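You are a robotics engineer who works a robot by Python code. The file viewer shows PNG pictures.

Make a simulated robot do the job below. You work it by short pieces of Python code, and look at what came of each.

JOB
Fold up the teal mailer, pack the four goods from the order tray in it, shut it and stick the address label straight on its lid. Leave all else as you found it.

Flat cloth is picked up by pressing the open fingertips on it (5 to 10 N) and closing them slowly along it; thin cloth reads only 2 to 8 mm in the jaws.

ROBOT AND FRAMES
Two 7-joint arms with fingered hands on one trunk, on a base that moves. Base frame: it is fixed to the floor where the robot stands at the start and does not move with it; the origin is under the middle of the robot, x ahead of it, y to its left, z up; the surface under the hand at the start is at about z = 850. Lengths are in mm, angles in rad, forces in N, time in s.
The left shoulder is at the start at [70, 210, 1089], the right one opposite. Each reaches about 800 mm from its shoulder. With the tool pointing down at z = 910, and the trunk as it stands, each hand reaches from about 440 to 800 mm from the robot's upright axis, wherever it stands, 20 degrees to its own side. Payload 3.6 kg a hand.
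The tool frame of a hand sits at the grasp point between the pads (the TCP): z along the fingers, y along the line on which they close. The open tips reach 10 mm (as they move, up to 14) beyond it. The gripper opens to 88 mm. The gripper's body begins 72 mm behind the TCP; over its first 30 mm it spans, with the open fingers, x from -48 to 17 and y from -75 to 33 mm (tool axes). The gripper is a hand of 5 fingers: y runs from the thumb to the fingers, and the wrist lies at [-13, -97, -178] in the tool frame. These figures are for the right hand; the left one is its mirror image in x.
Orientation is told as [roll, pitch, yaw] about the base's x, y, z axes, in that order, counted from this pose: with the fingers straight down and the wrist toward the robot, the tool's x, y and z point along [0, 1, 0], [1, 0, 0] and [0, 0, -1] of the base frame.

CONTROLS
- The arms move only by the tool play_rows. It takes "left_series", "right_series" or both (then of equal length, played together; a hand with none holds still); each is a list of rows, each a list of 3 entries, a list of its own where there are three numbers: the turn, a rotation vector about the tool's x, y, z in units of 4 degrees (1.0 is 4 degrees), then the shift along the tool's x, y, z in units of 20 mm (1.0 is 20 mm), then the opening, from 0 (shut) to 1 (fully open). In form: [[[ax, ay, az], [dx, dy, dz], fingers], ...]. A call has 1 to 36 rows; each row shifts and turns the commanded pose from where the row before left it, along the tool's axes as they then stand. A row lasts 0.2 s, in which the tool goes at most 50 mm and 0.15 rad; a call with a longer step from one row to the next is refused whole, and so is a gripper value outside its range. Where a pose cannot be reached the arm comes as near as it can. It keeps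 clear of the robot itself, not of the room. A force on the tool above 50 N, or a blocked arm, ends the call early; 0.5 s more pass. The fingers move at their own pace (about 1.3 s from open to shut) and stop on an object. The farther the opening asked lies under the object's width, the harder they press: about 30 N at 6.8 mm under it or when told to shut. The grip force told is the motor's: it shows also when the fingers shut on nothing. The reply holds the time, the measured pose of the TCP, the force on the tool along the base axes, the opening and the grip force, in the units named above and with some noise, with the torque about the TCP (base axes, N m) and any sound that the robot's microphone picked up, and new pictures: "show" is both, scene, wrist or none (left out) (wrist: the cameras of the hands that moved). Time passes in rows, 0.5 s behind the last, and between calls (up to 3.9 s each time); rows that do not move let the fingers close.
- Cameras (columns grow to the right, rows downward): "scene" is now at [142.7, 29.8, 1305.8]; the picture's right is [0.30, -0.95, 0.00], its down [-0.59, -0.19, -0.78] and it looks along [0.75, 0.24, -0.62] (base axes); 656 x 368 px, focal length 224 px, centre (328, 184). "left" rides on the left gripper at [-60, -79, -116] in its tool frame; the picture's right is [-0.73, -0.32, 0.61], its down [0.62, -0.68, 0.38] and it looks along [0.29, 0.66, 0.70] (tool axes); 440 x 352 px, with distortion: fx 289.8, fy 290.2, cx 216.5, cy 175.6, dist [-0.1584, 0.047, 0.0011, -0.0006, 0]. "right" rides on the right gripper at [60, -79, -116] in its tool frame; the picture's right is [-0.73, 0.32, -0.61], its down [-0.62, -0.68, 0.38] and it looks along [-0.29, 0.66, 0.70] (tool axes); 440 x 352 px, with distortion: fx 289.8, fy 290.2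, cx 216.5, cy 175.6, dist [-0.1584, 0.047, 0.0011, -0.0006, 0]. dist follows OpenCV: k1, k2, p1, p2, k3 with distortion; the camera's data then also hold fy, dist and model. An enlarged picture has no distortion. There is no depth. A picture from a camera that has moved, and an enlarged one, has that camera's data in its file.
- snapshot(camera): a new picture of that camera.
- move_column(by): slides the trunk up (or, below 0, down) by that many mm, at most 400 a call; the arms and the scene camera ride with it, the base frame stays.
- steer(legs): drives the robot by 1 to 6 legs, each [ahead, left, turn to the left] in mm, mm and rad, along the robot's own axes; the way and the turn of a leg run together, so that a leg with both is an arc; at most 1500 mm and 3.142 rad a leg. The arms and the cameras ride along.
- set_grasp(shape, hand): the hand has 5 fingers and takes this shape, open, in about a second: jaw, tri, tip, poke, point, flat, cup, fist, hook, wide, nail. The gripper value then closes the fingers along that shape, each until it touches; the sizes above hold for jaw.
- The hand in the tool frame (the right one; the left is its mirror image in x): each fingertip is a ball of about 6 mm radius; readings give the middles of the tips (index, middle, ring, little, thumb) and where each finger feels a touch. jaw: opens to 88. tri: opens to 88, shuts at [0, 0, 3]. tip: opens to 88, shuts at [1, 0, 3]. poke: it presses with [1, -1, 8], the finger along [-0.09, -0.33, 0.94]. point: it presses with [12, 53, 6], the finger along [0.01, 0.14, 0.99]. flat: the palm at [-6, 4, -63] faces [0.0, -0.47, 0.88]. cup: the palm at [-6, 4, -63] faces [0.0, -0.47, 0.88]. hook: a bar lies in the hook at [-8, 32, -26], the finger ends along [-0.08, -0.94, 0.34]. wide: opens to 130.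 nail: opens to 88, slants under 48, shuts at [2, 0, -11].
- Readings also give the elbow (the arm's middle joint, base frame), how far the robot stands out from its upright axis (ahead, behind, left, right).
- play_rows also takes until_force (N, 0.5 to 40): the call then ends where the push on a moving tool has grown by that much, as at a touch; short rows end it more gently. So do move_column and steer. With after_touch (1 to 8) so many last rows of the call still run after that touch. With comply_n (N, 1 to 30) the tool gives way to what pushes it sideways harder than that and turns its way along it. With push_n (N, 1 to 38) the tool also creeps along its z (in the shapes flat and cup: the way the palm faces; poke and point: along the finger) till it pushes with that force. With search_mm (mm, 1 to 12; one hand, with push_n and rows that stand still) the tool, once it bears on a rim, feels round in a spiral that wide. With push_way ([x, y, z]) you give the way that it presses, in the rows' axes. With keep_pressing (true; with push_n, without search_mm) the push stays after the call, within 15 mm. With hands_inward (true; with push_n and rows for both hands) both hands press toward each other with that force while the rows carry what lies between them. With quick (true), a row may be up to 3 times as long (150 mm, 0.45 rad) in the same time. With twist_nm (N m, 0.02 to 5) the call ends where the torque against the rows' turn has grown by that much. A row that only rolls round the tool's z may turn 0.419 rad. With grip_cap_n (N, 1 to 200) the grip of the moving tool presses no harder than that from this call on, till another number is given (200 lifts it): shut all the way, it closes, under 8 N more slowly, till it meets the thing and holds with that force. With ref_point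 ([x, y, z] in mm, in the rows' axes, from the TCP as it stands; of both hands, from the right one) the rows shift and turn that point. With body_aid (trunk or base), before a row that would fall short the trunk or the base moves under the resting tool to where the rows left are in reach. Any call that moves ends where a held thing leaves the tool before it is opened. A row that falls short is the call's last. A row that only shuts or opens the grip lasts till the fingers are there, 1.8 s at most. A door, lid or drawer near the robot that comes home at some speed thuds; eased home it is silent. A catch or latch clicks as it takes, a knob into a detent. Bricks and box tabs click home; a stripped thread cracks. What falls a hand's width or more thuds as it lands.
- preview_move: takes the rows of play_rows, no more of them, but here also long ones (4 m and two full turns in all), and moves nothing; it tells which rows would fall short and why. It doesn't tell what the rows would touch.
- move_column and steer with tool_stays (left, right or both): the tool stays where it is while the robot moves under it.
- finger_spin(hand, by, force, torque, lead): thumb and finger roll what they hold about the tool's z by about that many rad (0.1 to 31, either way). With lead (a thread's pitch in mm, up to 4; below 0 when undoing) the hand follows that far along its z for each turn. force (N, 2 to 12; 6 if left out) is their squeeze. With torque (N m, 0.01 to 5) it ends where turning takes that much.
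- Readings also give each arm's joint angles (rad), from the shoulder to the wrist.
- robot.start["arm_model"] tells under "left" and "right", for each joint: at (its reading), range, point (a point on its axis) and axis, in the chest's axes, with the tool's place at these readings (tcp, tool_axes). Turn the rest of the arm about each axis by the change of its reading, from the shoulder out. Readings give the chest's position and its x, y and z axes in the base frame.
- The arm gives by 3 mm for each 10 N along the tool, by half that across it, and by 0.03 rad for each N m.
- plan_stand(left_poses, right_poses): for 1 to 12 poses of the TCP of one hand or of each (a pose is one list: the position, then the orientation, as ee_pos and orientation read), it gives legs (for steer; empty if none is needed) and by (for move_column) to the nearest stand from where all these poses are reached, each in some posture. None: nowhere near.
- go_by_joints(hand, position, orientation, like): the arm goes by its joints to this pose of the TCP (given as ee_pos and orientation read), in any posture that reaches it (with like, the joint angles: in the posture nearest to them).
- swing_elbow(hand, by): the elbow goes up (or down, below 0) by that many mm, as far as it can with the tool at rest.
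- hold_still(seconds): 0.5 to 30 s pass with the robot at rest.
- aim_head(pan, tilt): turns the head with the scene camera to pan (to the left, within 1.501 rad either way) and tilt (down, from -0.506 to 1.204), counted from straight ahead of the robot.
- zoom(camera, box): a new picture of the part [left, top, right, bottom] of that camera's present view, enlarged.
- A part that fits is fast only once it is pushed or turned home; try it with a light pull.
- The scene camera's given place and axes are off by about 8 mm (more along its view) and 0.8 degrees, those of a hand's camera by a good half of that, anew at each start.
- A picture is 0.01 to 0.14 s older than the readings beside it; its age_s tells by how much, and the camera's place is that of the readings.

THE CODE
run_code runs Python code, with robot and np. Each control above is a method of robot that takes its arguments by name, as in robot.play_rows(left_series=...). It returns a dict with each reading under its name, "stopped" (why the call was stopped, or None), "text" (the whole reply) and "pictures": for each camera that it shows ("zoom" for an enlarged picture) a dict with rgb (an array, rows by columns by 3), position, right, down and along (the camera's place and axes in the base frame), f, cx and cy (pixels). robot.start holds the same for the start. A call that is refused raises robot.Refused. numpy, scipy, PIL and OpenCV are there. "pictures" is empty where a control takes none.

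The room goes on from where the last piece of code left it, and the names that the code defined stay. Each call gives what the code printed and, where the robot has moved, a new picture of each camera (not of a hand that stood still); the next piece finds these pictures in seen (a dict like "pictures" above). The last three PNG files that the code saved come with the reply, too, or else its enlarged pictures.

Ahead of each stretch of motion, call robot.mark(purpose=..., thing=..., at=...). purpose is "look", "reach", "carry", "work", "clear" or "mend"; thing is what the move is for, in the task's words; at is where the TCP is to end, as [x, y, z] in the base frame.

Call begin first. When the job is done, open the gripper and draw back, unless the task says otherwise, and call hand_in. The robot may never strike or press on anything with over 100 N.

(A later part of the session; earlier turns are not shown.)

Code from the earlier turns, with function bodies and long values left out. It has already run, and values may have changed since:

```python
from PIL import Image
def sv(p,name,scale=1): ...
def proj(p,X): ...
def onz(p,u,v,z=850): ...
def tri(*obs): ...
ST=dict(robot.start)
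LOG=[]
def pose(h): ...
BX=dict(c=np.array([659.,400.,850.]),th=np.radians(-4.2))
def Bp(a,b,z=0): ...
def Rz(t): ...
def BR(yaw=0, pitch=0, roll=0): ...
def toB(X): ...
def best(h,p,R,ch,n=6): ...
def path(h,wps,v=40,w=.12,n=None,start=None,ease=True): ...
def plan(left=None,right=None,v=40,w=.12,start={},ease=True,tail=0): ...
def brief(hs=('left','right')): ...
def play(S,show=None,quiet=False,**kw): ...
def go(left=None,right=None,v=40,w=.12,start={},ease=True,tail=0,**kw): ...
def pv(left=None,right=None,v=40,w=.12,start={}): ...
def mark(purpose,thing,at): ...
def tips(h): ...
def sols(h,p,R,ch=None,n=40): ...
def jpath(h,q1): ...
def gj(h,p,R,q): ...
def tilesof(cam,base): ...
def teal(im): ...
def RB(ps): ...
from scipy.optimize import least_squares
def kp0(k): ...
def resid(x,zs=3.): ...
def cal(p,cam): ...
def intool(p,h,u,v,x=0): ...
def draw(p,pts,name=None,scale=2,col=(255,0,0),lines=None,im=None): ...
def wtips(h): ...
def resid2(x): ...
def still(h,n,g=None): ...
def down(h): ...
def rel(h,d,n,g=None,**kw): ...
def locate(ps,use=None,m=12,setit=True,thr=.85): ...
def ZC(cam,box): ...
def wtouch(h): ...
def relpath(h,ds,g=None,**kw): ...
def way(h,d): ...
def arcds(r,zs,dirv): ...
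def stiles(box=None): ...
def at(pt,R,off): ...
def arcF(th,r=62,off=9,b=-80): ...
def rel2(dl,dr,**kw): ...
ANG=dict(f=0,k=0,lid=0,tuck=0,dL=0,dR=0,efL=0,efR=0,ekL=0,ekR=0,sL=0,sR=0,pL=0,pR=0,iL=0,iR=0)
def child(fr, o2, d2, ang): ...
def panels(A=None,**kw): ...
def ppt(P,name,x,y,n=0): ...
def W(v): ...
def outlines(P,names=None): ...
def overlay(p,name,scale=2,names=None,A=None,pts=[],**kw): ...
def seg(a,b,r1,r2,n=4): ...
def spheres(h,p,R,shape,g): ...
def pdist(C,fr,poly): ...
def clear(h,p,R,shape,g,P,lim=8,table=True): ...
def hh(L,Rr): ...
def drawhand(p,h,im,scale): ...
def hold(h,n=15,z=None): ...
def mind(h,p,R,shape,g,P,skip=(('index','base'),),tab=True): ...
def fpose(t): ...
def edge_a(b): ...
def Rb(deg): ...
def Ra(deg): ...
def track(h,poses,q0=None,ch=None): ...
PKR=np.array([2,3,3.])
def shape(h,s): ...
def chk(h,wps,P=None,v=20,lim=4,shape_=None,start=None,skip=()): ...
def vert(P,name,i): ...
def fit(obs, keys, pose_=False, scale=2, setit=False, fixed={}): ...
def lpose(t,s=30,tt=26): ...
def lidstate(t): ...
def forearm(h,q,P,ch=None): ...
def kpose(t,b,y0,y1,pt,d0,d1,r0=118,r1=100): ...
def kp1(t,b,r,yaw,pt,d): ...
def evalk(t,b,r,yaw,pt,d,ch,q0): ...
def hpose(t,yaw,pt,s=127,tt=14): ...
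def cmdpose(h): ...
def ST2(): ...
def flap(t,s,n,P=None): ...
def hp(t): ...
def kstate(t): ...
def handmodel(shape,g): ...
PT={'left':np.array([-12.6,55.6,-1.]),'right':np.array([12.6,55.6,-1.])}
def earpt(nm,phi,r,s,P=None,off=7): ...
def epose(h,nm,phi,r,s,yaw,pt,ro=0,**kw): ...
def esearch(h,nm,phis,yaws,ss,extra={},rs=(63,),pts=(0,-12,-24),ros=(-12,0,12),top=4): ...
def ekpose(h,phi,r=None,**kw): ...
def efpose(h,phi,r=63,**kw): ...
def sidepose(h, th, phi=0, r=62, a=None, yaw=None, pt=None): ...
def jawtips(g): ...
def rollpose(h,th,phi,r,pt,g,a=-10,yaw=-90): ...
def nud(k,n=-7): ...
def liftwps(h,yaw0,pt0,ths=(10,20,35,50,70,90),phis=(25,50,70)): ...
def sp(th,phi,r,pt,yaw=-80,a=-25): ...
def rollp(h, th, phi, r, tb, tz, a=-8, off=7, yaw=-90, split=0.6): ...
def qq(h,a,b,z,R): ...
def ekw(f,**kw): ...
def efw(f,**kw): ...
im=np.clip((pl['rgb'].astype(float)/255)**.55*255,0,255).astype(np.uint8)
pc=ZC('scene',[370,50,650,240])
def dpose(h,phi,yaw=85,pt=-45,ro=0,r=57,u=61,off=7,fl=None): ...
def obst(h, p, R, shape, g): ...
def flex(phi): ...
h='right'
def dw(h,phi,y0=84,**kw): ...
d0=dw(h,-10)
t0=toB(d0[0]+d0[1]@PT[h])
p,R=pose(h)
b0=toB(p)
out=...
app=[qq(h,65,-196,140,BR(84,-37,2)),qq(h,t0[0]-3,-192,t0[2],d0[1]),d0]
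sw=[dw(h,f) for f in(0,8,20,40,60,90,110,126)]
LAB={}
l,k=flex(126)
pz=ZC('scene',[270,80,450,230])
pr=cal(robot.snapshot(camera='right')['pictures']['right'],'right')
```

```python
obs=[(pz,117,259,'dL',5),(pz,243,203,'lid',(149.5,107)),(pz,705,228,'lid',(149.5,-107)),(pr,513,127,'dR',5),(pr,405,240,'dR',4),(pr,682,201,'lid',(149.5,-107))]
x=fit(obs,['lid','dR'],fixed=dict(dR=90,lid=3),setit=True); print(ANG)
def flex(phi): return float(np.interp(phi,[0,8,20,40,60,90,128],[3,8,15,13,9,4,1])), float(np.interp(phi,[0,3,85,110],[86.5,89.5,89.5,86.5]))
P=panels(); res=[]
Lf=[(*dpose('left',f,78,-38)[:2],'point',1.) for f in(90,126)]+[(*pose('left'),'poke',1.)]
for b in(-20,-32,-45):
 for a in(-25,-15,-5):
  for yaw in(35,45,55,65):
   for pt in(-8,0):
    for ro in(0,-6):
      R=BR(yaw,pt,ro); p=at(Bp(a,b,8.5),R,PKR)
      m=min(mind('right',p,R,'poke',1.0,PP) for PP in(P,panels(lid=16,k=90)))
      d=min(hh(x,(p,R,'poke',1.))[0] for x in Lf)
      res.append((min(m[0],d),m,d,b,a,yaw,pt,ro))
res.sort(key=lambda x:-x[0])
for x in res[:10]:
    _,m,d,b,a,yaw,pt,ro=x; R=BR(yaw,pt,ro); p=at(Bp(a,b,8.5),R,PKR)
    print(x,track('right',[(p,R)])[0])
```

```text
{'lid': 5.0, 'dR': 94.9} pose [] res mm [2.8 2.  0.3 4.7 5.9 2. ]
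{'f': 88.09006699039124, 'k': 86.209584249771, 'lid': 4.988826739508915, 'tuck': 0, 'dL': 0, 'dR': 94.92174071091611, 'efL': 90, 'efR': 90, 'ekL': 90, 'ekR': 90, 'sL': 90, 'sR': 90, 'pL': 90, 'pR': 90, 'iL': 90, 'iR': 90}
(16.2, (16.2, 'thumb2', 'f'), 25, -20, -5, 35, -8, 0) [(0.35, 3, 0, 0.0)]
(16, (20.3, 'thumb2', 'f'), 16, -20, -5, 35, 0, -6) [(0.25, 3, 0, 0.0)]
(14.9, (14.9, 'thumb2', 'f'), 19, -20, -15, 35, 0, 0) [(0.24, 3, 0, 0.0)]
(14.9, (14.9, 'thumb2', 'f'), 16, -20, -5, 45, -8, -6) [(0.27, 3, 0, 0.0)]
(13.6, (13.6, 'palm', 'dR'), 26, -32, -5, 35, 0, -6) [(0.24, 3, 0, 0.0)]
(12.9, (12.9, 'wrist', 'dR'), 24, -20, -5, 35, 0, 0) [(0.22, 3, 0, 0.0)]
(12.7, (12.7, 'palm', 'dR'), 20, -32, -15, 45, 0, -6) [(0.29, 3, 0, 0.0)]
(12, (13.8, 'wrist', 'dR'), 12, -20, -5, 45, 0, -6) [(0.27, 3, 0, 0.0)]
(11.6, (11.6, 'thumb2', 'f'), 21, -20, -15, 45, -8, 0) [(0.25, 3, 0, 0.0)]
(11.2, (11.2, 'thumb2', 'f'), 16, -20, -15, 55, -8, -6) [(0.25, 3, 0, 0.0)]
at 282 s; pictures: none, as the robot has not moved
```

```python
ANG['dR']=92; ANG['lid']=4.5
RH5=BR(35,-6,-2); ph=at(Bp(-6,-24,8.5),RH5,PKR); print(mind('right',ph,RH5,'poke',1.,panels()),hh((*pose('left'),'poke',1.),(ph,RH5,'poke',1.)))
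w1=[(Bp(-10,-182,112),BR(66,-28,0)),(Bp(-50,-150,112),BR(50,-16,-2))]
w2=[(Bp(-45,-85,108),BR(40,-9,-2)),(Bp(-24,-36,92),RH5),(ph+W([-4,-2,45])-W([0,0,0]),RH5),(ph+[0,0,8],RH5)]
chk('right',w1,v=10,lim=10)
print(clear('right',*w1[-1],'poke',1.,panels(),20))
T=chk('right',w2,v=10,lim=10,shape_='poke',start=w1[-1])
print(min(hh((*pose('left'),'poke',1.),(t[0],t[1],'poke',1.))[0] for t in T))
r=pv(right=w1+w2,v=30)
h='left'
def dwl(phi,**kw):
    p,R,P=dpose('left',phi,np.interp(phi,[0,128],[80,76]),-38,3*np.interp(phi,[0,90],[1,0]),**kw); return (p,R)
d0=dwl(-10); t0=toB(d0[0]+d0[1]@PT['left'])
outL=[(Bp(-15,54,50),pose('left')[1]),(Bp(-12,66,96),BR(-66,-8)),(Bp(-2,140,116),BR(-74,-22)),(Bp(18,212,114),BR(-80,-33))]
appL=[qq(h,62,196,140,BR(-80,-37,-2)),qq(h,t0[0]-3,192,t0[2],d0[1]),d0]
chk('left',outL,v=10,lim=6,start=cmdpose('left')); chk('left',appL,v=8,lim=6,shape_='point',start=outL[-1])
swL=[dwl(f) for f in(0,8,20,40,60,90,110,124)]
r=pv(left=outL+appL+swL,v=25,start=ST2()); print(track('left',outL+appL+swL)[0])
```

```text
(15.7, 'thumb2', 'f') (25, 'index2', 'index2')
right 11 []
[]
right 21 [(20, [('index', 'base', 8)])]
26
14 rows: every row is in reach
right fingertips at the last pose, as now bent (base frame): [[603.0, 222.0, 873.0], [554.0, 178.0, 916.0], [557.0, 166.0, 921.0], [561.0, 157.0, 924.0], [575.0, 213.0, 892.0]]
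left 26 [(0, [('index', 'base', -2), ('index', 'table', 0)])]
left 16 []
22 rows: left hand would fall short: row 12, 13, 14 (row 12: joint 5, 6 at its end (1 is at the shoulder); short by 10.0 mm and 0.017 rad; another posture of the arm reaches the last pose; with body_aid the robot looks for a place from which the rows are in reach)
left fingertips at the last pose, as now bent (base frame): [[620.0, 330.0, 956.0], [626.0, 359.0, 986.0], [640.0, 367.0, 990.0], [649.0, 373.0, 994.0], [614.0, 355.0, 982.0]]
[(0.59, 6, 0, 0.0), (0.54, 6, 0, 0.0), (0.37, 6, 0, 0.0), (0.05, 6, 0, 0.0), (0.03, 5, 19, 0.07), (0.03, 5, 32, 0.12), (0.03, 5, 25, 0.09), (0.03, 5, 22, 0.08), (0.03, 5, 13, 0.05), (0.03, 5, 5, 0.02), (0.04, 6, 0, 0.0), (0.09, 6, 0, 0.0), (0.18, 6, 0, 0.0), (0.2, 6, 0, 0.0), (0.22, 6, 0, 0.0)]
at 282 s; pictures: scene
```

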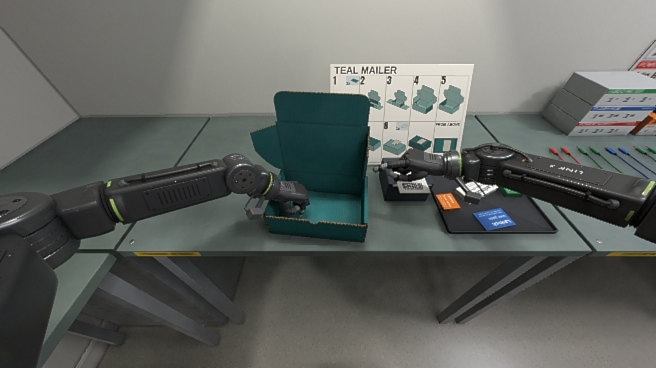

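```python
for y0,pt,ro in[(66,-38,0),(62,-38,0),(66,-28,0),(62,-50,0),(58,-30,6),(70,-20,0)]:
    def dwl(phi,**kw):
        p,R,P=dpose('left',phi,np.interp(phi,[0,128],[y0,y0+4]),pt,ro*np.interp(phi,[0,90],[1,0]),**kw); return (p,R,P)
    S=[dwl(f) for f in(-16,0,20,40,90,124)]
    print(y0,pt,ro,[x[:3] for x in track('left',[s[:2] for s in S])[0]],clear('left',*S[0][:2],'point',1.,panels(),5),[clear('left',*s[:2],'point',1.,s[2],3) for s in S[1:4]])
```

```text
66 -38 0 [(0.18, 6, 0), (0.17, 6, 0), (0.22, 6, 0), (0.23, 6, 0), (0.3, 6, 0), (0.32, 6, 0)] [] [[('index', 'dL', -6), ('index2', 'dL', -6)], [('index', 'dL', 0), ('index2', 'dL', 1)], [('index', 'dL', -1)]]
62 -38 0 [(0.3, 6, 0), (0.28, 6, 0), (0.3, 6, 0), (0.31, 6, 0), (0.37, 6, 0), (0.39, 6, 0)] [('thumb', 'dL', 4)] [[('index', 'dL', -6), ('index2', 'dL', -6)], [('index', 'dL', 0), ('index2', 'dL', 0)], [('index', 'dL', -1)]]
66 -28 0 [(0.21, 6, 0), (0.21, 6, 0), (0.25, 6, 0), (0.27, 6, 0), (0.34, 6, 0), (0.35, 6, 0)] [] [[('index', 'dL', -5), ('index2', 'dL', -6)], [('index', 'dL', 0), ('index2', 'dL', 1)], [('index', 'dL', -1)]]
62 -50 0 [(0.24, 6, 0), (0.21, 6, 0), (0.23, 6, 0), (0.23, 6, 0), (0.31, 6, 0), (0.33, 6, 0)] [] [[('index', 'dL', -7), ('index2', 'dL', -7)], [('index', 'dL', -1), ('index2', 'dL', -1)], [('index', 'dL', -1)]]
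58 -30 6 [(0.29, 6, 0), (0.27, 6, 0), (0.34, 6, 0), (0.37, 6, 0), (0.49, 6, 0), (0.48, 6, 0)] [('thumb', 'dL', 4)] [[('index', 'dL', -5), ('index2', 'dL', -5)], [('index', 'dL', 0), ('index2', 'dL', 1)], [('index', 'dL', -1)]]
70 -20 0 [(0.11, 6, 0), (0.12, 6, 0), (0.19, 6, 0), (0.22, 6, 0), (0.28, 6, 0), (0.29, 6, 0)] [] [[('index', 'dL', -4), ('index2', 'dL', -6)], [('index', 'dL', -1), ('index2', 'dL', 2)], [('index', 'dL', -2)]]
at 282 s; pictures: none, as the robot has not moved
```

```python
mark('reach','floor of the teal mailer',ph)
r=go(right=w1,v=32,quiet=True)
shape('right','poke')
r=go(right=w2,v=30)
mark('work','floor of the teal mailer (hold down)',ph)
r=hold('right',22)
```

```text
right poke None [[1.0, 4.8, 4.5], [-8.2, -3.1, -35.6], [-20.8, -4.4, -42.9], [-32.0, -7.2, -47.0], [9.0, -0.2, -33.0]] 0.0
t 289.3 stopped: None {'left_still pressing with': 22, 'left_touch': [[-3.6, 4.3, 8.5], None, None, None, None], "right joints allow a turn about the tool's z of": [2.269, -0.698]}
r B [ -7.8 -27.7  17.3] rpy [-2.1 -5.7 35.2] F [ 0.8 -0.3  0.4] w 0.0 g 0.0 mar [1.27 0.84 0.46 0.57 2.23 0.55 1.51] {}
t 292.0 stopped: None {'left_mean force': [-0.48, 4.01, 20.79], 'left_still pressing with': 22, 'left_touch': [[-4.3, 4.1, 9.3], None, None, None, None], 'right_mean force': [1.12, -0.26, 16.4], 'right_still pressing with': 22, 'right_touch': [[4.8, 0.8, 7.8], None, None, None, None], "right joints allow a turn about the tool's z of": [2.269, -0.698]}
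r B [ -7.2 -27.4  11.1] rpy [-1.9 -6.4 35.2] F [ 1.6 -1.  24.2] w 0.0 g 0.1 mar [1.3  0.84 0.47 0.59 2.26 0.56 1.5 ] {'right_touch': [[4.8, 0.8, 7.8], None, None, None, None]}
touch [array([ -8.5, -22.7,   3.3]), None, None, None, None]
at 292 s; pictures: scene, right
```

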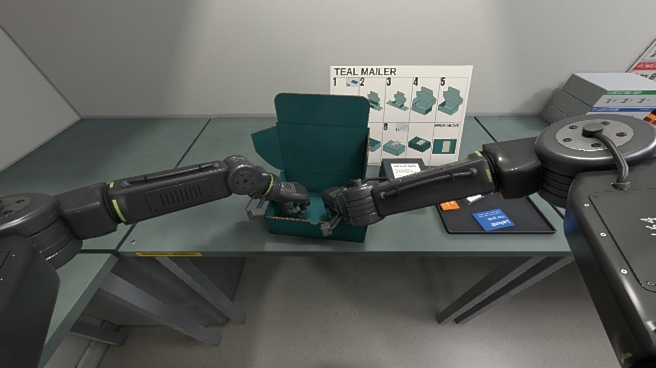

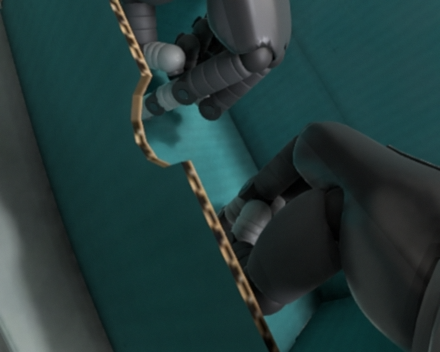

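```python
assert ST['right_force'][2]>12
h='left'
def dwl(phi,**kw):
    p,R,P=dpose('left',phi,np.interp(phi,[0,128],[66,70]),-38,0,**kw); return (p,R)
d0=dwl(-16); t0=toB(d0[0]+d0[1]@PT['left'])
outL=[(Bp(-15,54,50),pose('left')[1]),(Bp(-12,66,96),BR(-64,-8)),(Bp(-6,140,116),BR(-65,-22)),(Bp(8,212,114),BR(-66,-33))]
appL=[qq(h,62,198,140,BR(-66,-37,0)),qq(h,t0[0]-3,194,t0[2],d0[1]),d0]
chk('left',outL,v=10,lim=6,start=cmdpose('left')); chk('left',appL,v=8,lim=6,shape_='point',start=outL[-1])
swL=[dwl(f) for f in(0,8,20,40,60,90,110,129)]
r=pv(left=outL+appL+swL,v=25,start=ST2())
assert 'every row' in r['text']
mark('reach','left dust flap of the teal mailer',d0[0])
r=go(left=outL,v=32,start=ST2(),quiet=True)
shape('left','point')
r=go(left=appL,v=24); print(toB(wtips('left')[0]).round(1),t0)
mark('work','left dust flap of the teal mailer',swL[-1][0])
r=go(left=swL[:4],v=14,w=.08); print(toB(wtips('left')[0]).round(1),wtouch('left')); brief(['right'])
l,k=flex(40)
pz=ZC('scene',[215,80,395,230]); overlay(pz,'a.png',dL=40,lid=l,k=k)
```

```text
left 26 [(0, [('index', 'base', -2), ('index', 'table', 0)])]
left 18 [(17, [('thumb', 'dL', 6)])]
23 rows: every row is in reach
left fingertips at the last pose, as now bent (base frame): [[620.0, 324.0, 955.0], [623.0, 354.0, 986.0], [635.0, 363.0, 990.0], [644.0, 370.0, 994.0], [611.0, 348.0, 982.0]]
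left point None [[-11.8, 57.4, -1.8], [6.8, -5.9, -43.9], [21.0, -7.7, -50.0], [32.1, -8.2, -50.3], [-15.5, 27.4, -23.0]] 0.0
t 299.1 stopped: None {'right_still pressing with': 22, 'right_touch': [[3.9, 1.3, 7.8], None, None, None, None], "left joints allow a turn about the tool's z of": [0.175, -0.873]}
l B [ 95.2 203.1 104.2] rpy [ -0.2 -37.9 -65.8] F [-1.1 -0.7  0.2] w 80.8 g 0.1 mar [1.83 1.14 1.49 0.86 0.36 0.24 1.49] {}
[102.  161.7 136.4] [103.98 159.86 139.06]
t 301.2 stopped: None {'left_touch': [[-15.1, 57.0, 4.2], None, None, None, None], 'right_still pressing with': 22, 'right_touch': [[3.5, 2.1, 8.0], None, None, None, None], "left joints allow a turn about the tool's z of": [0.349, -0.873]}
l B [ 29.6 199.  100.7] rpy [ -0.2 -38.1 -66.9] F [2.7 0.8 0.8] w 80.8 g 0.1 mar [2.03 1.36 1.6  1.2  0.36 0.37 1.56] {'left_touch': [[-15.1, 57.0, 4.2], None, None, None, None]}
[ 35.7 156.9 133.6] [array([ 34.3, 149.4, 132.6]), None, None, None, None]
r B [ -8.3 -27.7  11.4] rpy [-1.8 -6.2 35.4] F [-4.6 -2.5 22.1] w 0.0 g 0.2 mar [1.3  0.84 0.47 0.58 2.27 0.55 1.5 ] {'right_touch': [[3.5, 2.1, 8.0], None, None, None, None]}
at 301 s; pictures: scene, left, a.png
```

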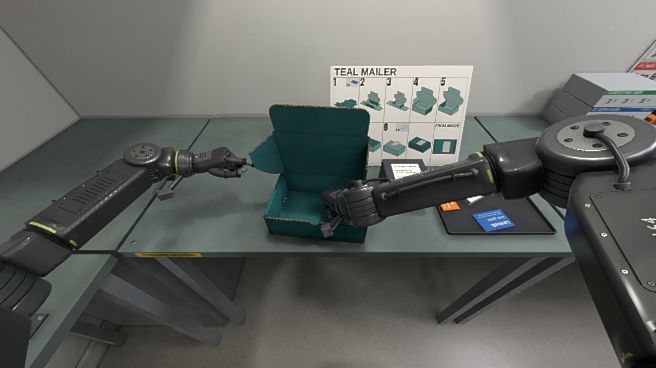

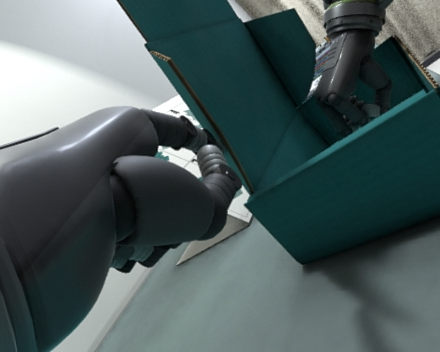

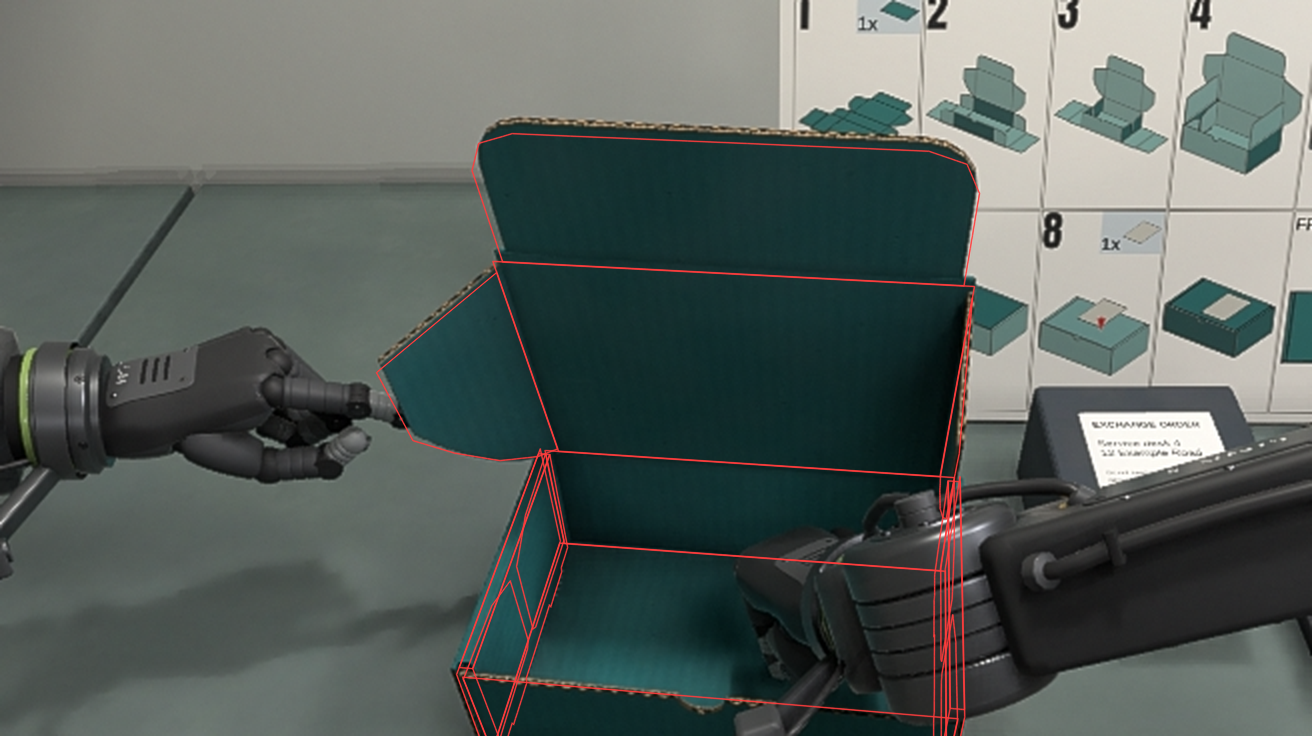

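```python
r=go(left=swL[4:],v=14,w=.08); print(toB(wtips('left')[0]).round(1),wtouch('left'))
pz=ZC('scene',[215,80,395,230]); overlay(pz,'c.png',dL=129,lid=3,k=86.5)
mark('clear','left dust flap of the teal mailer',Bp(0,205,112))
r=go(left=[dwl(110),dwl(88),(Bp(2,200,110),BR(-68,-36))],v=20,w=.08); print(wtouch('left'))
pz=ZC('scene',[215,80,395,230]); overlay(pz,'a.png',dL=88)
pl=cal(robot.snapshot(camera='left')['pictures']['left'],'left'); overlay(pl,'b.png',dL=88,names=['lid','dL','dR','tuck','sL'])
```

```text
t 303.6 stopped: None {'left_touch': [[-8.3, 57.8, 4.0], None, None, None, None], 'right_still pressing with': 22, 'right_touch': [[4.6, 1.6, 7.9], None, None, None, None], "left joints allow a turn about the tool's z of": [0.698, -0.698]}
l B [ 28.7 118.9 110.1] rpy [  0.2 -38.  -70.8] F [-1.2  0.7 -0.4] w 80.8 g 0.1 mar [1.98 1.29 1.54 1.05 0.44 0.5  1.67] {'left_touch': [[-8.3, 57.8, 4.0], None, None, None, None]}
[ 30.7  76.4 144. ] [array([ 36.7,  70.8, 142.5]), None, None, None, None]
t 305.4 stopped: None {'right_still pressing with': 22, 'right_touch': [[4.3, 2.8, 8.1], None, None, None, None], "left joints allow a turn about the tool's z of": [0.524, -0.698]}
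l B [  1.9 199.9 107.8] rpy [ -0. -36. -68.] F [-0.1  0.4 -0.8] w 0.0 g 0.1 mar [2.03 1.46 1.57 1.05 0.35 0.41 1.6 ] {}
[]
at 305 s; pictures: scene, left, c.png, a.png, b.png
```

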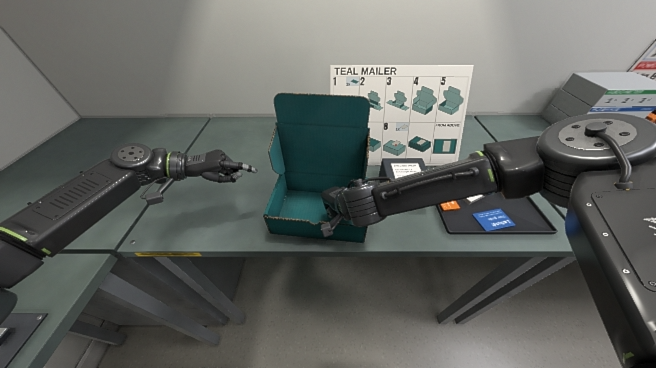

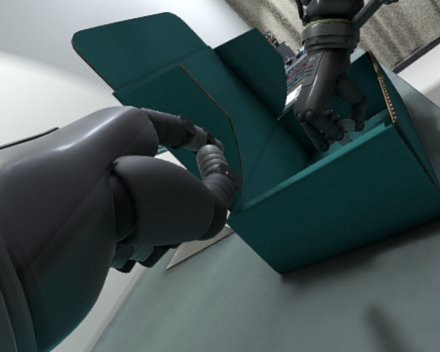

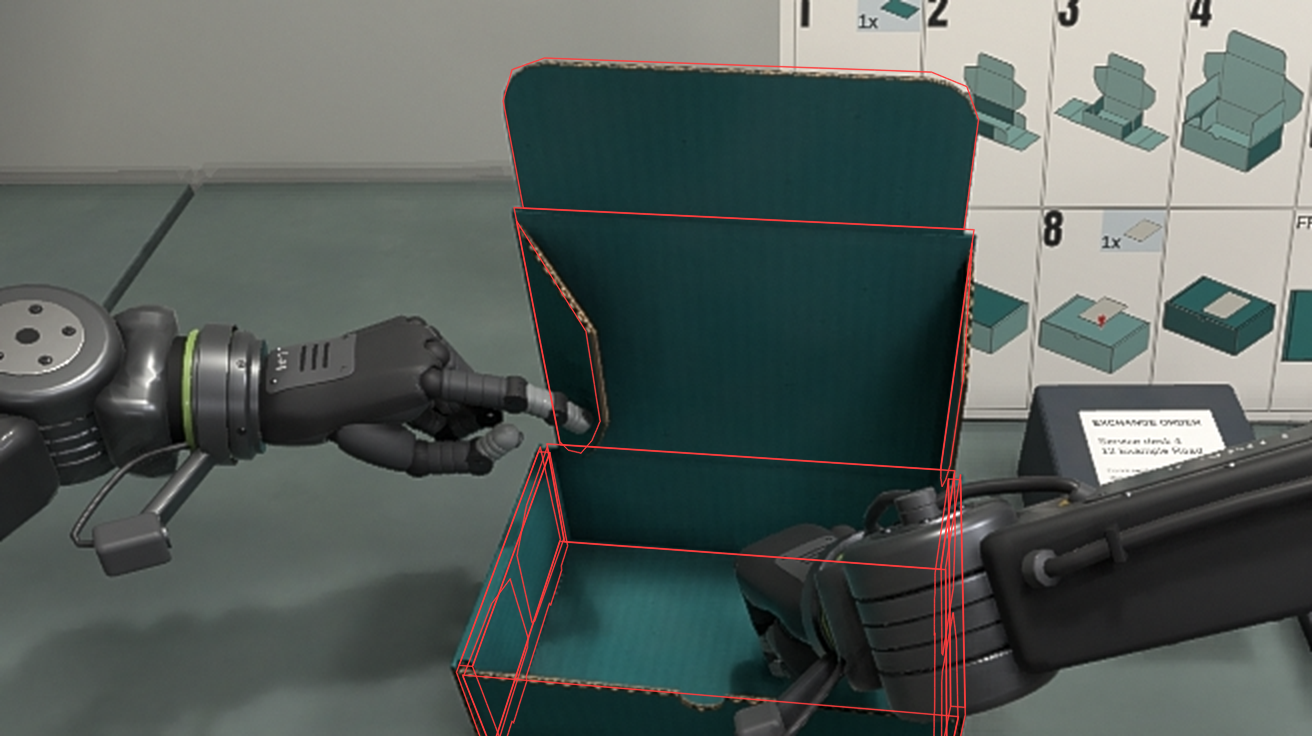

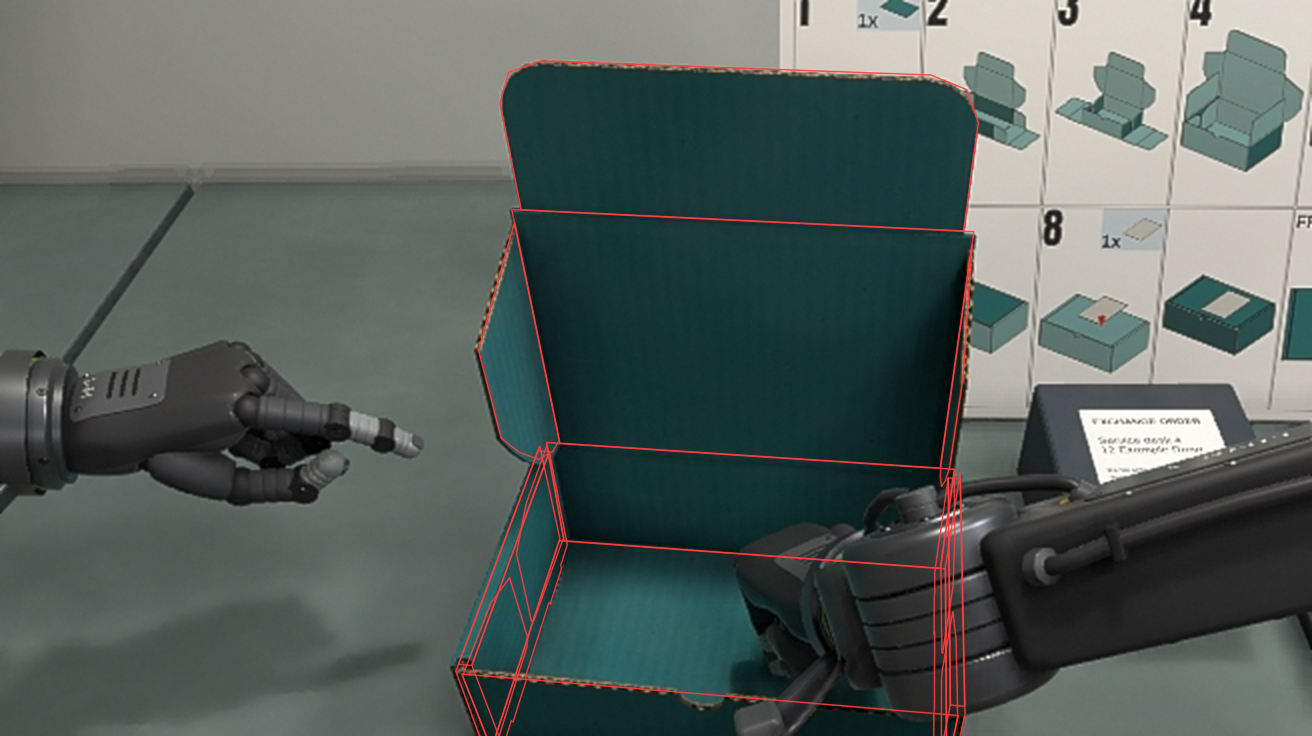

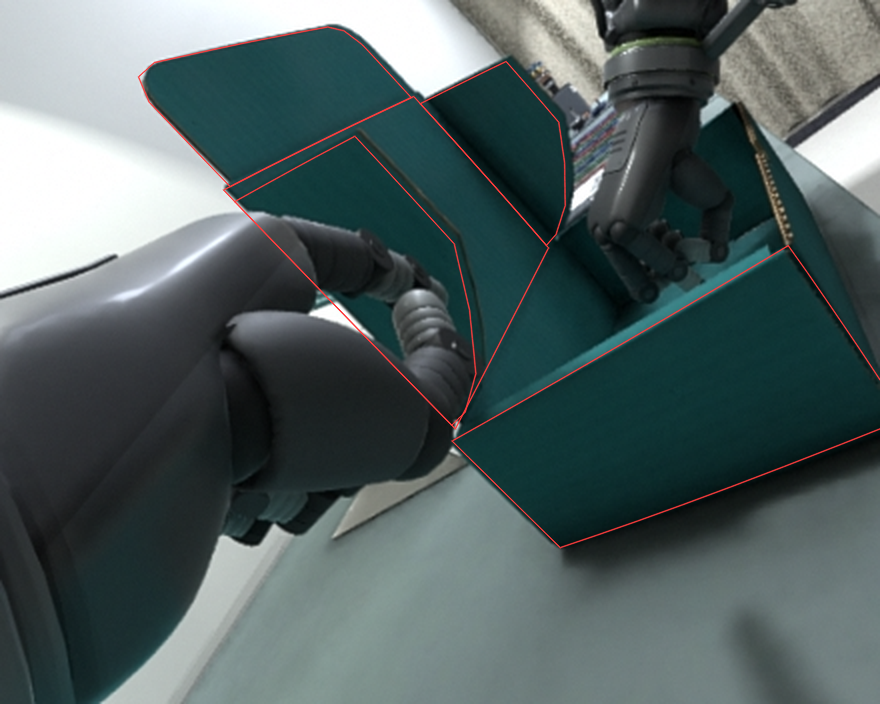

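```python
ANG.update(dL=88)
h='right'
p,R=pose(h)
w=[(Bp(-12,-28,50),R),(Bp(-28,-40,96),BR(36,-8,0)),(Bp(-62,-130,118),BR(38,-10)),(np.array([470,0,975.]),BR(36,-10))]
chk(h,w,v=10,lim=10,start=cmdpose(h))
r=pv(right=w,v=36,start=ST2())
mark('reach','goods in the order tray',[530,-250,900])
r=go(right=w,v=36,start=ST2())
ps=ZC('scene',[425,165,565,245]); sv(ps,'a.png',2)
```

```text
right 31 [(0, [('index', 'base', -2), ('index', 'table', 1)]), (1, [('index', 'base', 8)])]
10 rows: every row is in reach
right fingertips at the last pose, as now bent (base frame): [[467.0, 1.0, 972.0], [463.0, -11.0, 1013.0], [466.0, -25.0, 1018.0], [469.0, -35.0, 1023.0], [458.0, 1.0, 1007.0]]
t 308.6 stopped: None {"right joints allow a turn about the tool's z of": [0.175, -3.491]}
r B [ -70.4 -228.9  125.5] rpy [-0.2 -9.8 35.7] F [-0.2 -0.6  0. ] w 0.0 g 0.0 mar [0.9  1.2  0.42 0.04 1.88 0.61 2.17] {}
at 309 s; pictures: scene, right, a.png
```

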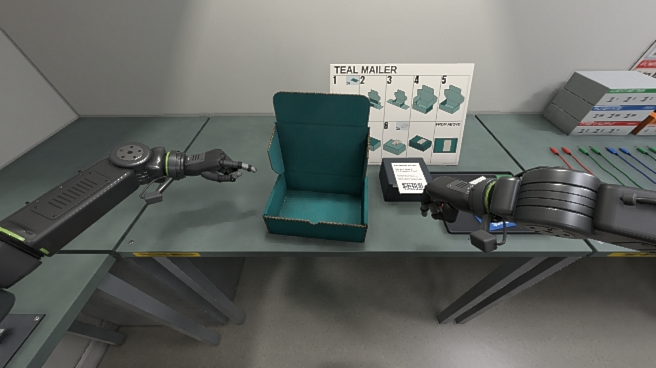

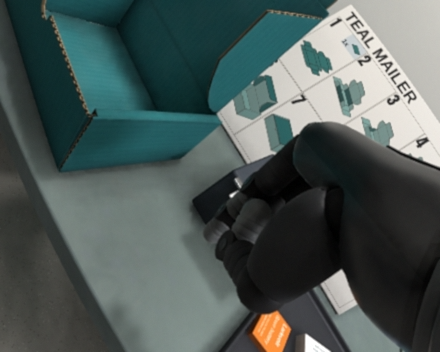

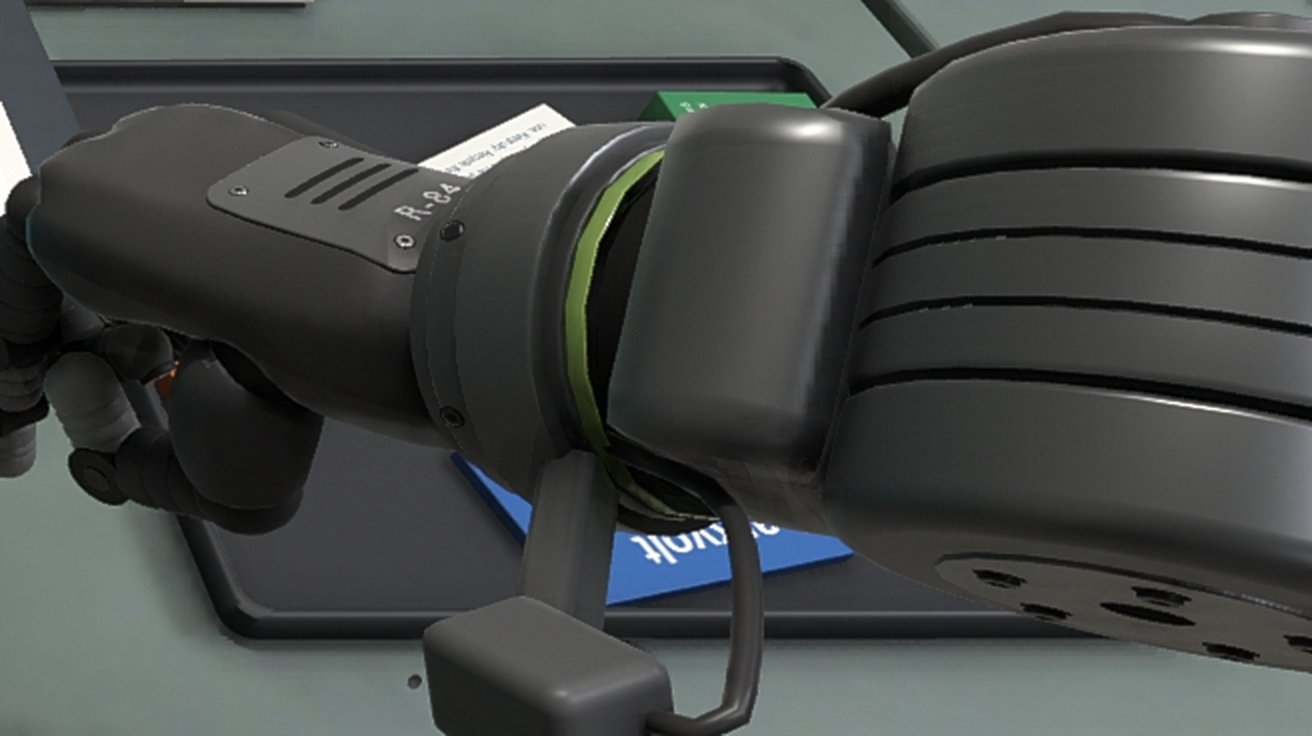

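```python
LAB['s2']=ZC('scene',[372,152,442,206]); sv(LAB['s2'],'a.png',2)
c=[(i,l['time_s'],list(l['pictures'].keys())) for i,l in enumerate(LOG) if l.get('pictures')]; print(c[-6:])
pst=cal(LOG[c[-1][0]]['pictures']['scene'],'scene')
im=Image.fromarray(pst['rgb']).crop((425,165,565,245)).resize((1120,640),Image.BICUBIC); im.save('b.png')
for nm,z,pts in[('guide',858,[(868,634),(973,613),(1050,677),(941,699)]),('batt',861,[(709,563),(766,556),(818,610),(757,618)]),('phone',875,[(788,540),(857,587)]),('phoneb',853,[(776,552),(848,598)]),('chg',880,[(996,560),(1059,556)]),('chgb',853,[(977,572),(1043,571)]),('tray',862,[(800,706),(1220,700)])]:
    print(nm,[onz(pc,u/2,v/2,z)[:2].round(0).tolist() for u,v in pts])
```

```text
[]
Traceback (most recent call last):
  File "code142", line 3, in <module>
    pst=cal(LOG[c[-1][0]]['pictures']['scene'],'scene')
                ~^^^^
IndexError: list index out of range
at 309 s; pictures: a.png
```

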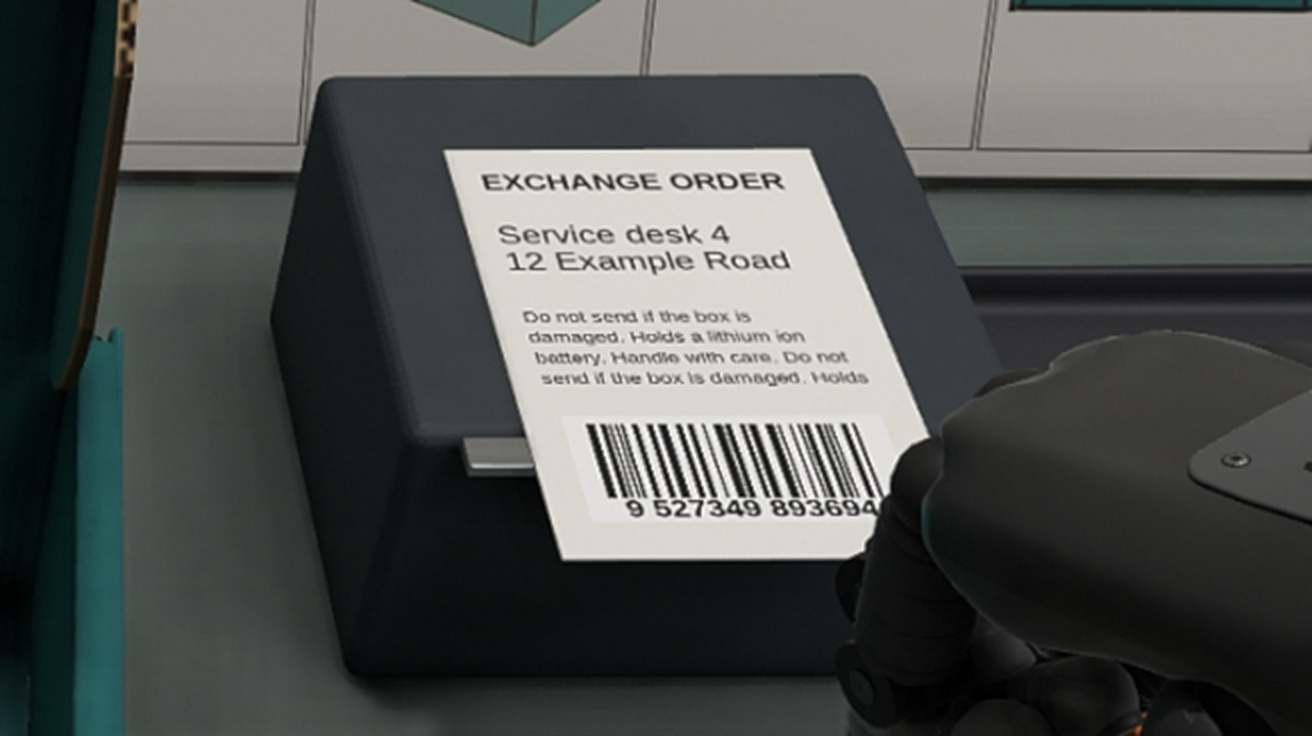

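```python
for nm,z,pts in[('guide',858,[(868,634),(973,613),(1050,677),(941,699)]),('batt',861,[(709,563),(766,556),(818,610),(757,618)]),('phone',875,[(788,540),(857,587)]),('phoneb',853,[(776,552),(848,598)]),('chg',880,[(996,560),(1059,556)]),('chgb',853,[(977,572),(1043,571)]),('tray',862,[(800,706),(1220,700)])]:
    print(nm,[onz(pc,u/2,v/2,z)[:2].round(0).tolist() for u,v in pts])
print('now: guide',[onz(ps,u/2,v/2,858)[:2].round(0).tolist() for u,v in[(450,455),(853,553)]],'phone',onz(ps,544/2,103/2,875).round(0),'chg',onz(ps,660/2,93/2,880).round(0),onz(ps,806/2,93/2,880).round(0),'tray',[onz(ps,u/2,v/2,862)[:2].round(0).tolist() for u,v in[(245,612),(790,60)]])
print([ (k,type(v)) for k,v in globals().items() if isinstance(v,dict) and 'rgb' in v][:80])
```

```text
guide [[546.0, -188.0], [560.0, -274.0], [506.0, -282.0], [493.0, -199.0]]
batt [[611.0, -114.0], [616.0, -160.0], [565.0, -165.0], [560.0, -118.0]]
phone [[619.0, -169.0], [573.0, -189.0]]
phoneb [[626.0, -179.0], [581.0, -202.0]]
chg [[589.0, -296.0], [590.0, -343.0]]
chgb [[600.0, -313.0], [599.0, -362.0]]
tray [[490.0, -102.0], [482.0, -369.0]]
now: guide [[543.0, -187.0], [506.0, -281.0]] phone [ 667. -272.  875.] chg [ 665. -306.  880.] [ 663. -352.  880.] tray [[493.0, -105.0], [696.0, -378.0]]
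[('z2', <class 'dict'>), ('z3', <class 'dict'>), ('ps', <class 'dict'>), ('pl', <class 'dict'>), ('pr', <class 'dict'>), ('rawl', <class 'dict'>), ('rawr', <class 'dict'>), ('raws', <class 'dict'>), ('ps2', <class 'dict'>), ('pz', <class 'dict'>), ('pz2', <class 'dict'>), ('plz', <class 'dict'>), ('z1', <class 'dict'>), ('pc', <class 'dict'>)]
at 309 s; pictures: none, as the robot has not moved
```

```python
def WR(yaw,pt=0,ro=0): return BR(yaw-np.degrees(BX['th']),pt,ro)
mark('reach','user guide',[526,-236,860])
shape('right','tri')
w=[(np.array([500,-110,975.]),WR(18,-6),.9),(np.array([522,-230,935.]),WR(9,0),.8)]
r=pv(right=w,v=36)
r=go(right=w,v=36)
G={}; G['r1']=cal(robot.snapshot(camera='right')['pictures']['right'],'right'); sv(G['r1'],'a.png',2)
G['s1']=ZC('scene',[425,165,565,245]); sv(G['s1'],'b.png',2); print(ST['right_fingertips'],ST['right_grip_width'])
```

```text
right tri None [[6.4, 43.6, 3.9], [-6.6, 45.9, 2.1], [-21.0, -5.5, -46.4], [-30.9, -6.5, -50.9], [0.9, -48.2, 2.1]] 80.3
8 rows: every row is in reach
right fingertips at the last pose, as now bent (base frame): [[566.0, -215.0, 930.0], [572.0, -228.0, 929.0], [519.0, -251.0, 979.0], [520.0, -261.0, 984.0], [473.0, -237.0, 932.0]]
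t 312.8 stopped: None {"right joints allow a turn about the tool's z of": [1.396, -1.396]}
r B [  16.4 -446.    81.5] rpy [ 0.3  0.4 17.4] F [ 0.1 -0.2  0.3] w 70.2 g 0.1 mar [1.02 1.02 0.47 0.64 1.44 0.62 2.81] {}
[[7.7, 40.3, 4.4], [-7.6, 40.8, 2.8], [-21.6, -5.4, -47.0], [-30.6, -6.5, -52.5], [0.2, -42.2, 2.1]] 70.2
at 313 s; pictures: scene, right, a.png, b.png
```

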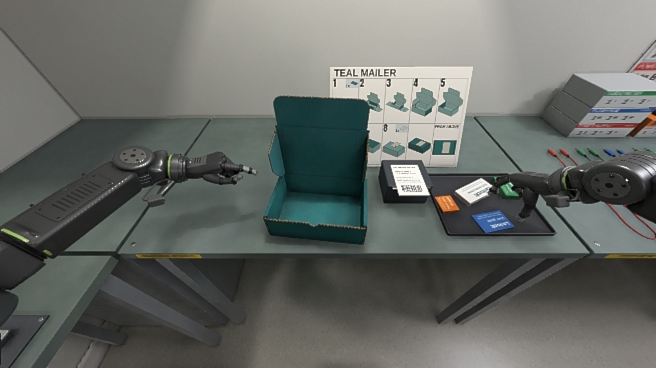

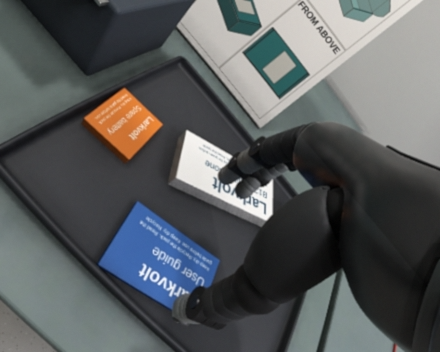

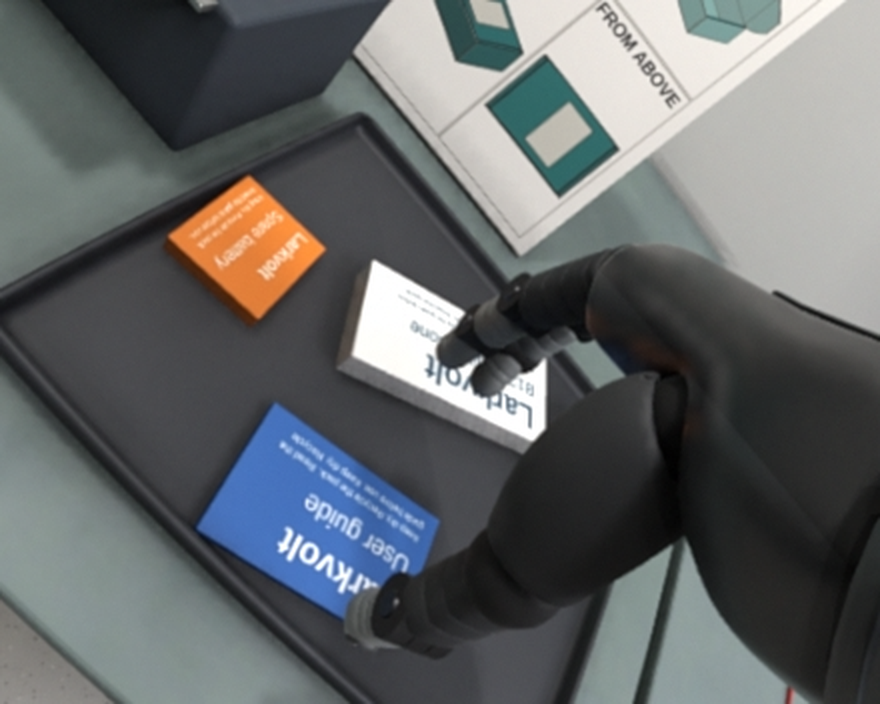

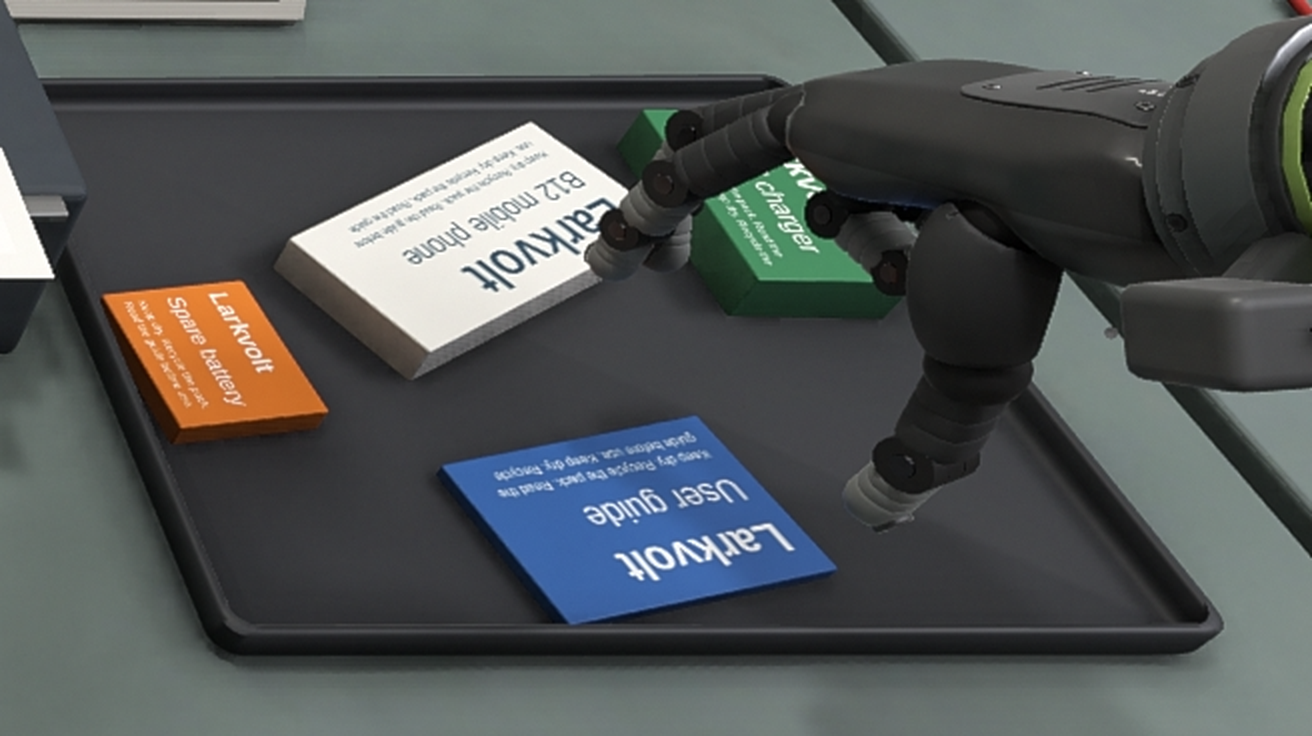

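```python
def cub(x,zf):
    cx,cy,th,Lx,Ly,H=x; return {(i,j,k):np.array([cx,cy,0])+Rz(np.radians(th))@np.array([i*Lx/2,j*Ly/2,zf+k*H]) for i in(-1,1) for j in(-1,1) for k in(0,1)}
s1,r1=G['s1'],G['r1']
OB={'guide':[(s1,442,465,(1,1,1)),(s1,695,416,(1,-1,1)),(s1,837,569,(-1,-1,1)),(s1,437,474,(1,1,0)),(r1,276,403,(1,1,1)),(r1,438,520,(1,-1,1)),(r1,197,528,(-1,1,1)),(pc,1050,677,(-1,-1,1)),(pc,941,699,(-1,1,1))],
'batt':[(s1,104,295,(1,1,1)),(s1,243,280,(1,-1,1)),(s1,328,410,(-1,-1,1)),(s1,181,428,(-1,1,1)),(s1,172,443,(-1,1,0)),(s1,321,428,(-1,-1,0)),(r1,249,176,(1,1,1)),(r1,326,249,(1,-1,1)),(r1,257,320,(-1,-1,1)),(r1,167,239,(-1,1,1))],
'phone':[(s1,289,239,(1,1,1)),(s1,533,122,(1,-1,1)),(s1,428,354,(-1,1,1)),(s1,274,267,(1,1,0)),(s1,412,380,(-1,1,0)),(r1,373,260,(1,1,1)),(r1,354,357,(-1,1,1)),(r1,531,443,(-1,-1,1)),(r1,336,367,(-1,1,0)),(r1,522,455,(-1,-1,0))],
'chg':[(s1,643,110,(1,1,1)),(s1,757,281,(-1,1,1)),(s1,617,147,(1,1,0)),(s1,727,316,(-1,1,0)),(s1,884,319,(-1,-1,0)),(ps,660,93,(1,1,1)),(ps,806,93,(1,-1,1)),(pc,1059,556,(-1,-1,1))]}
X0={'guide':[526,-236,9,54,86,5],'batt':[588,-139,5,51,46,7],'phone':[620,-230,25,50,113,18],'chg':[627,-325,-3,75,47,22]}
names=list(OB)
def f(x):
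    r=[]
    for n,nm in enumerate(names):
        C=cub(x[6*n:6*n+6],x[-1])
        for p,u,v,k in OB[nm]:
            X=C[k]; r+=list((proj(p,X)-np.array([u,v])/2)*((X-p['position'])@p['along'])/p['f'])
    return np.array(r)
s=least_squares(f,sum([X0[n] for n in names],[])+[853.],loss='soft_l1'); IT={nm:s.x[6*n:6*n+6] for n,nm in enumerate(names)}; ZF=s.x[-1]
for k,v in IT.items(): print(k,v.round(1))
print(ZF,np.linalg.norm(f(s.x).reshape(-1,2),axis=1).round(1))
print('rim',[tri((s1,240,628),(r1,2,318))],[onz(s1,u/2,v/2,z).round(1) for z in(860,863) for u,v in[(240,628),(1210,620),(770,78),(700,624)]])
print(tri((r1,362,115),(LAB['s2'],0,0)) if False else '')
```

```text
guide [ 526.6 -237.6    9.6   54.1   84.6    3.1]
batt [ 588.  -139.4    4.5   51.9   45.9    7.2]
phone [ 626.5 -239.    24.4   52.2  109.7   13. ]
chg [ 635.8 -336.4   -4.4   74.    47.4   17.3]
853.4826830801774 [0.6 0.6 0.1 0.2 0.8 0.6 1.3 0.4 1.1 0.6 0.7 1.2 0.5 0.4 0.5 0.6 0.2 0.9 1.4 0.4 2.3 0.6 0.1 0.5 0.7 1.3 5.2 0.3 0.8 0.2 0.8 0.1 0.2 0.2 0.8 0.5 0.6]
rim [(array([ 411.06, -195.85,  675.01]), [27.646636495956827, 27.64663649595672])] [array([ 494. , -108.3,  860. ]), array([ 484.3, -370.6,  860. ]), array([ 698.3, -378.7,  860. ]), array([ 489.5, -232.9,  860. ]), array([ 492.3, -106.4,  863. ]), array([ 482.6, -367.1,  863. ]), array([ 695.3, -375.2,  863. ]), array([ 487.8, -230.3,  863. ])]
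at 313 s; pictures: none, as the robot has not moved
```

```python
G['r2']=ZC('right',[85,235,195,335]); 
def bright(p,name,gam=.6,scale=2):
    im=np.clip((p['rgb'].astype(float)/255)**gam*255,0,255).astype(np.uint8); Image.fromarray(im).resize((im.shape[1]*scale,im.shape[0]*scale),Image.LANCZOS).save(name)
bright(G['r2'],'a.png')
G['s2']=ZC('scene',[468,205,524,240]); bright(G['s2'],'b.png')
G['r3']=ZC('right',[200,145,280,210]); bright(G['r3'],'c.png',.8)
```

```text
at 313 s; pictures: a.png, b.png, c.png
```

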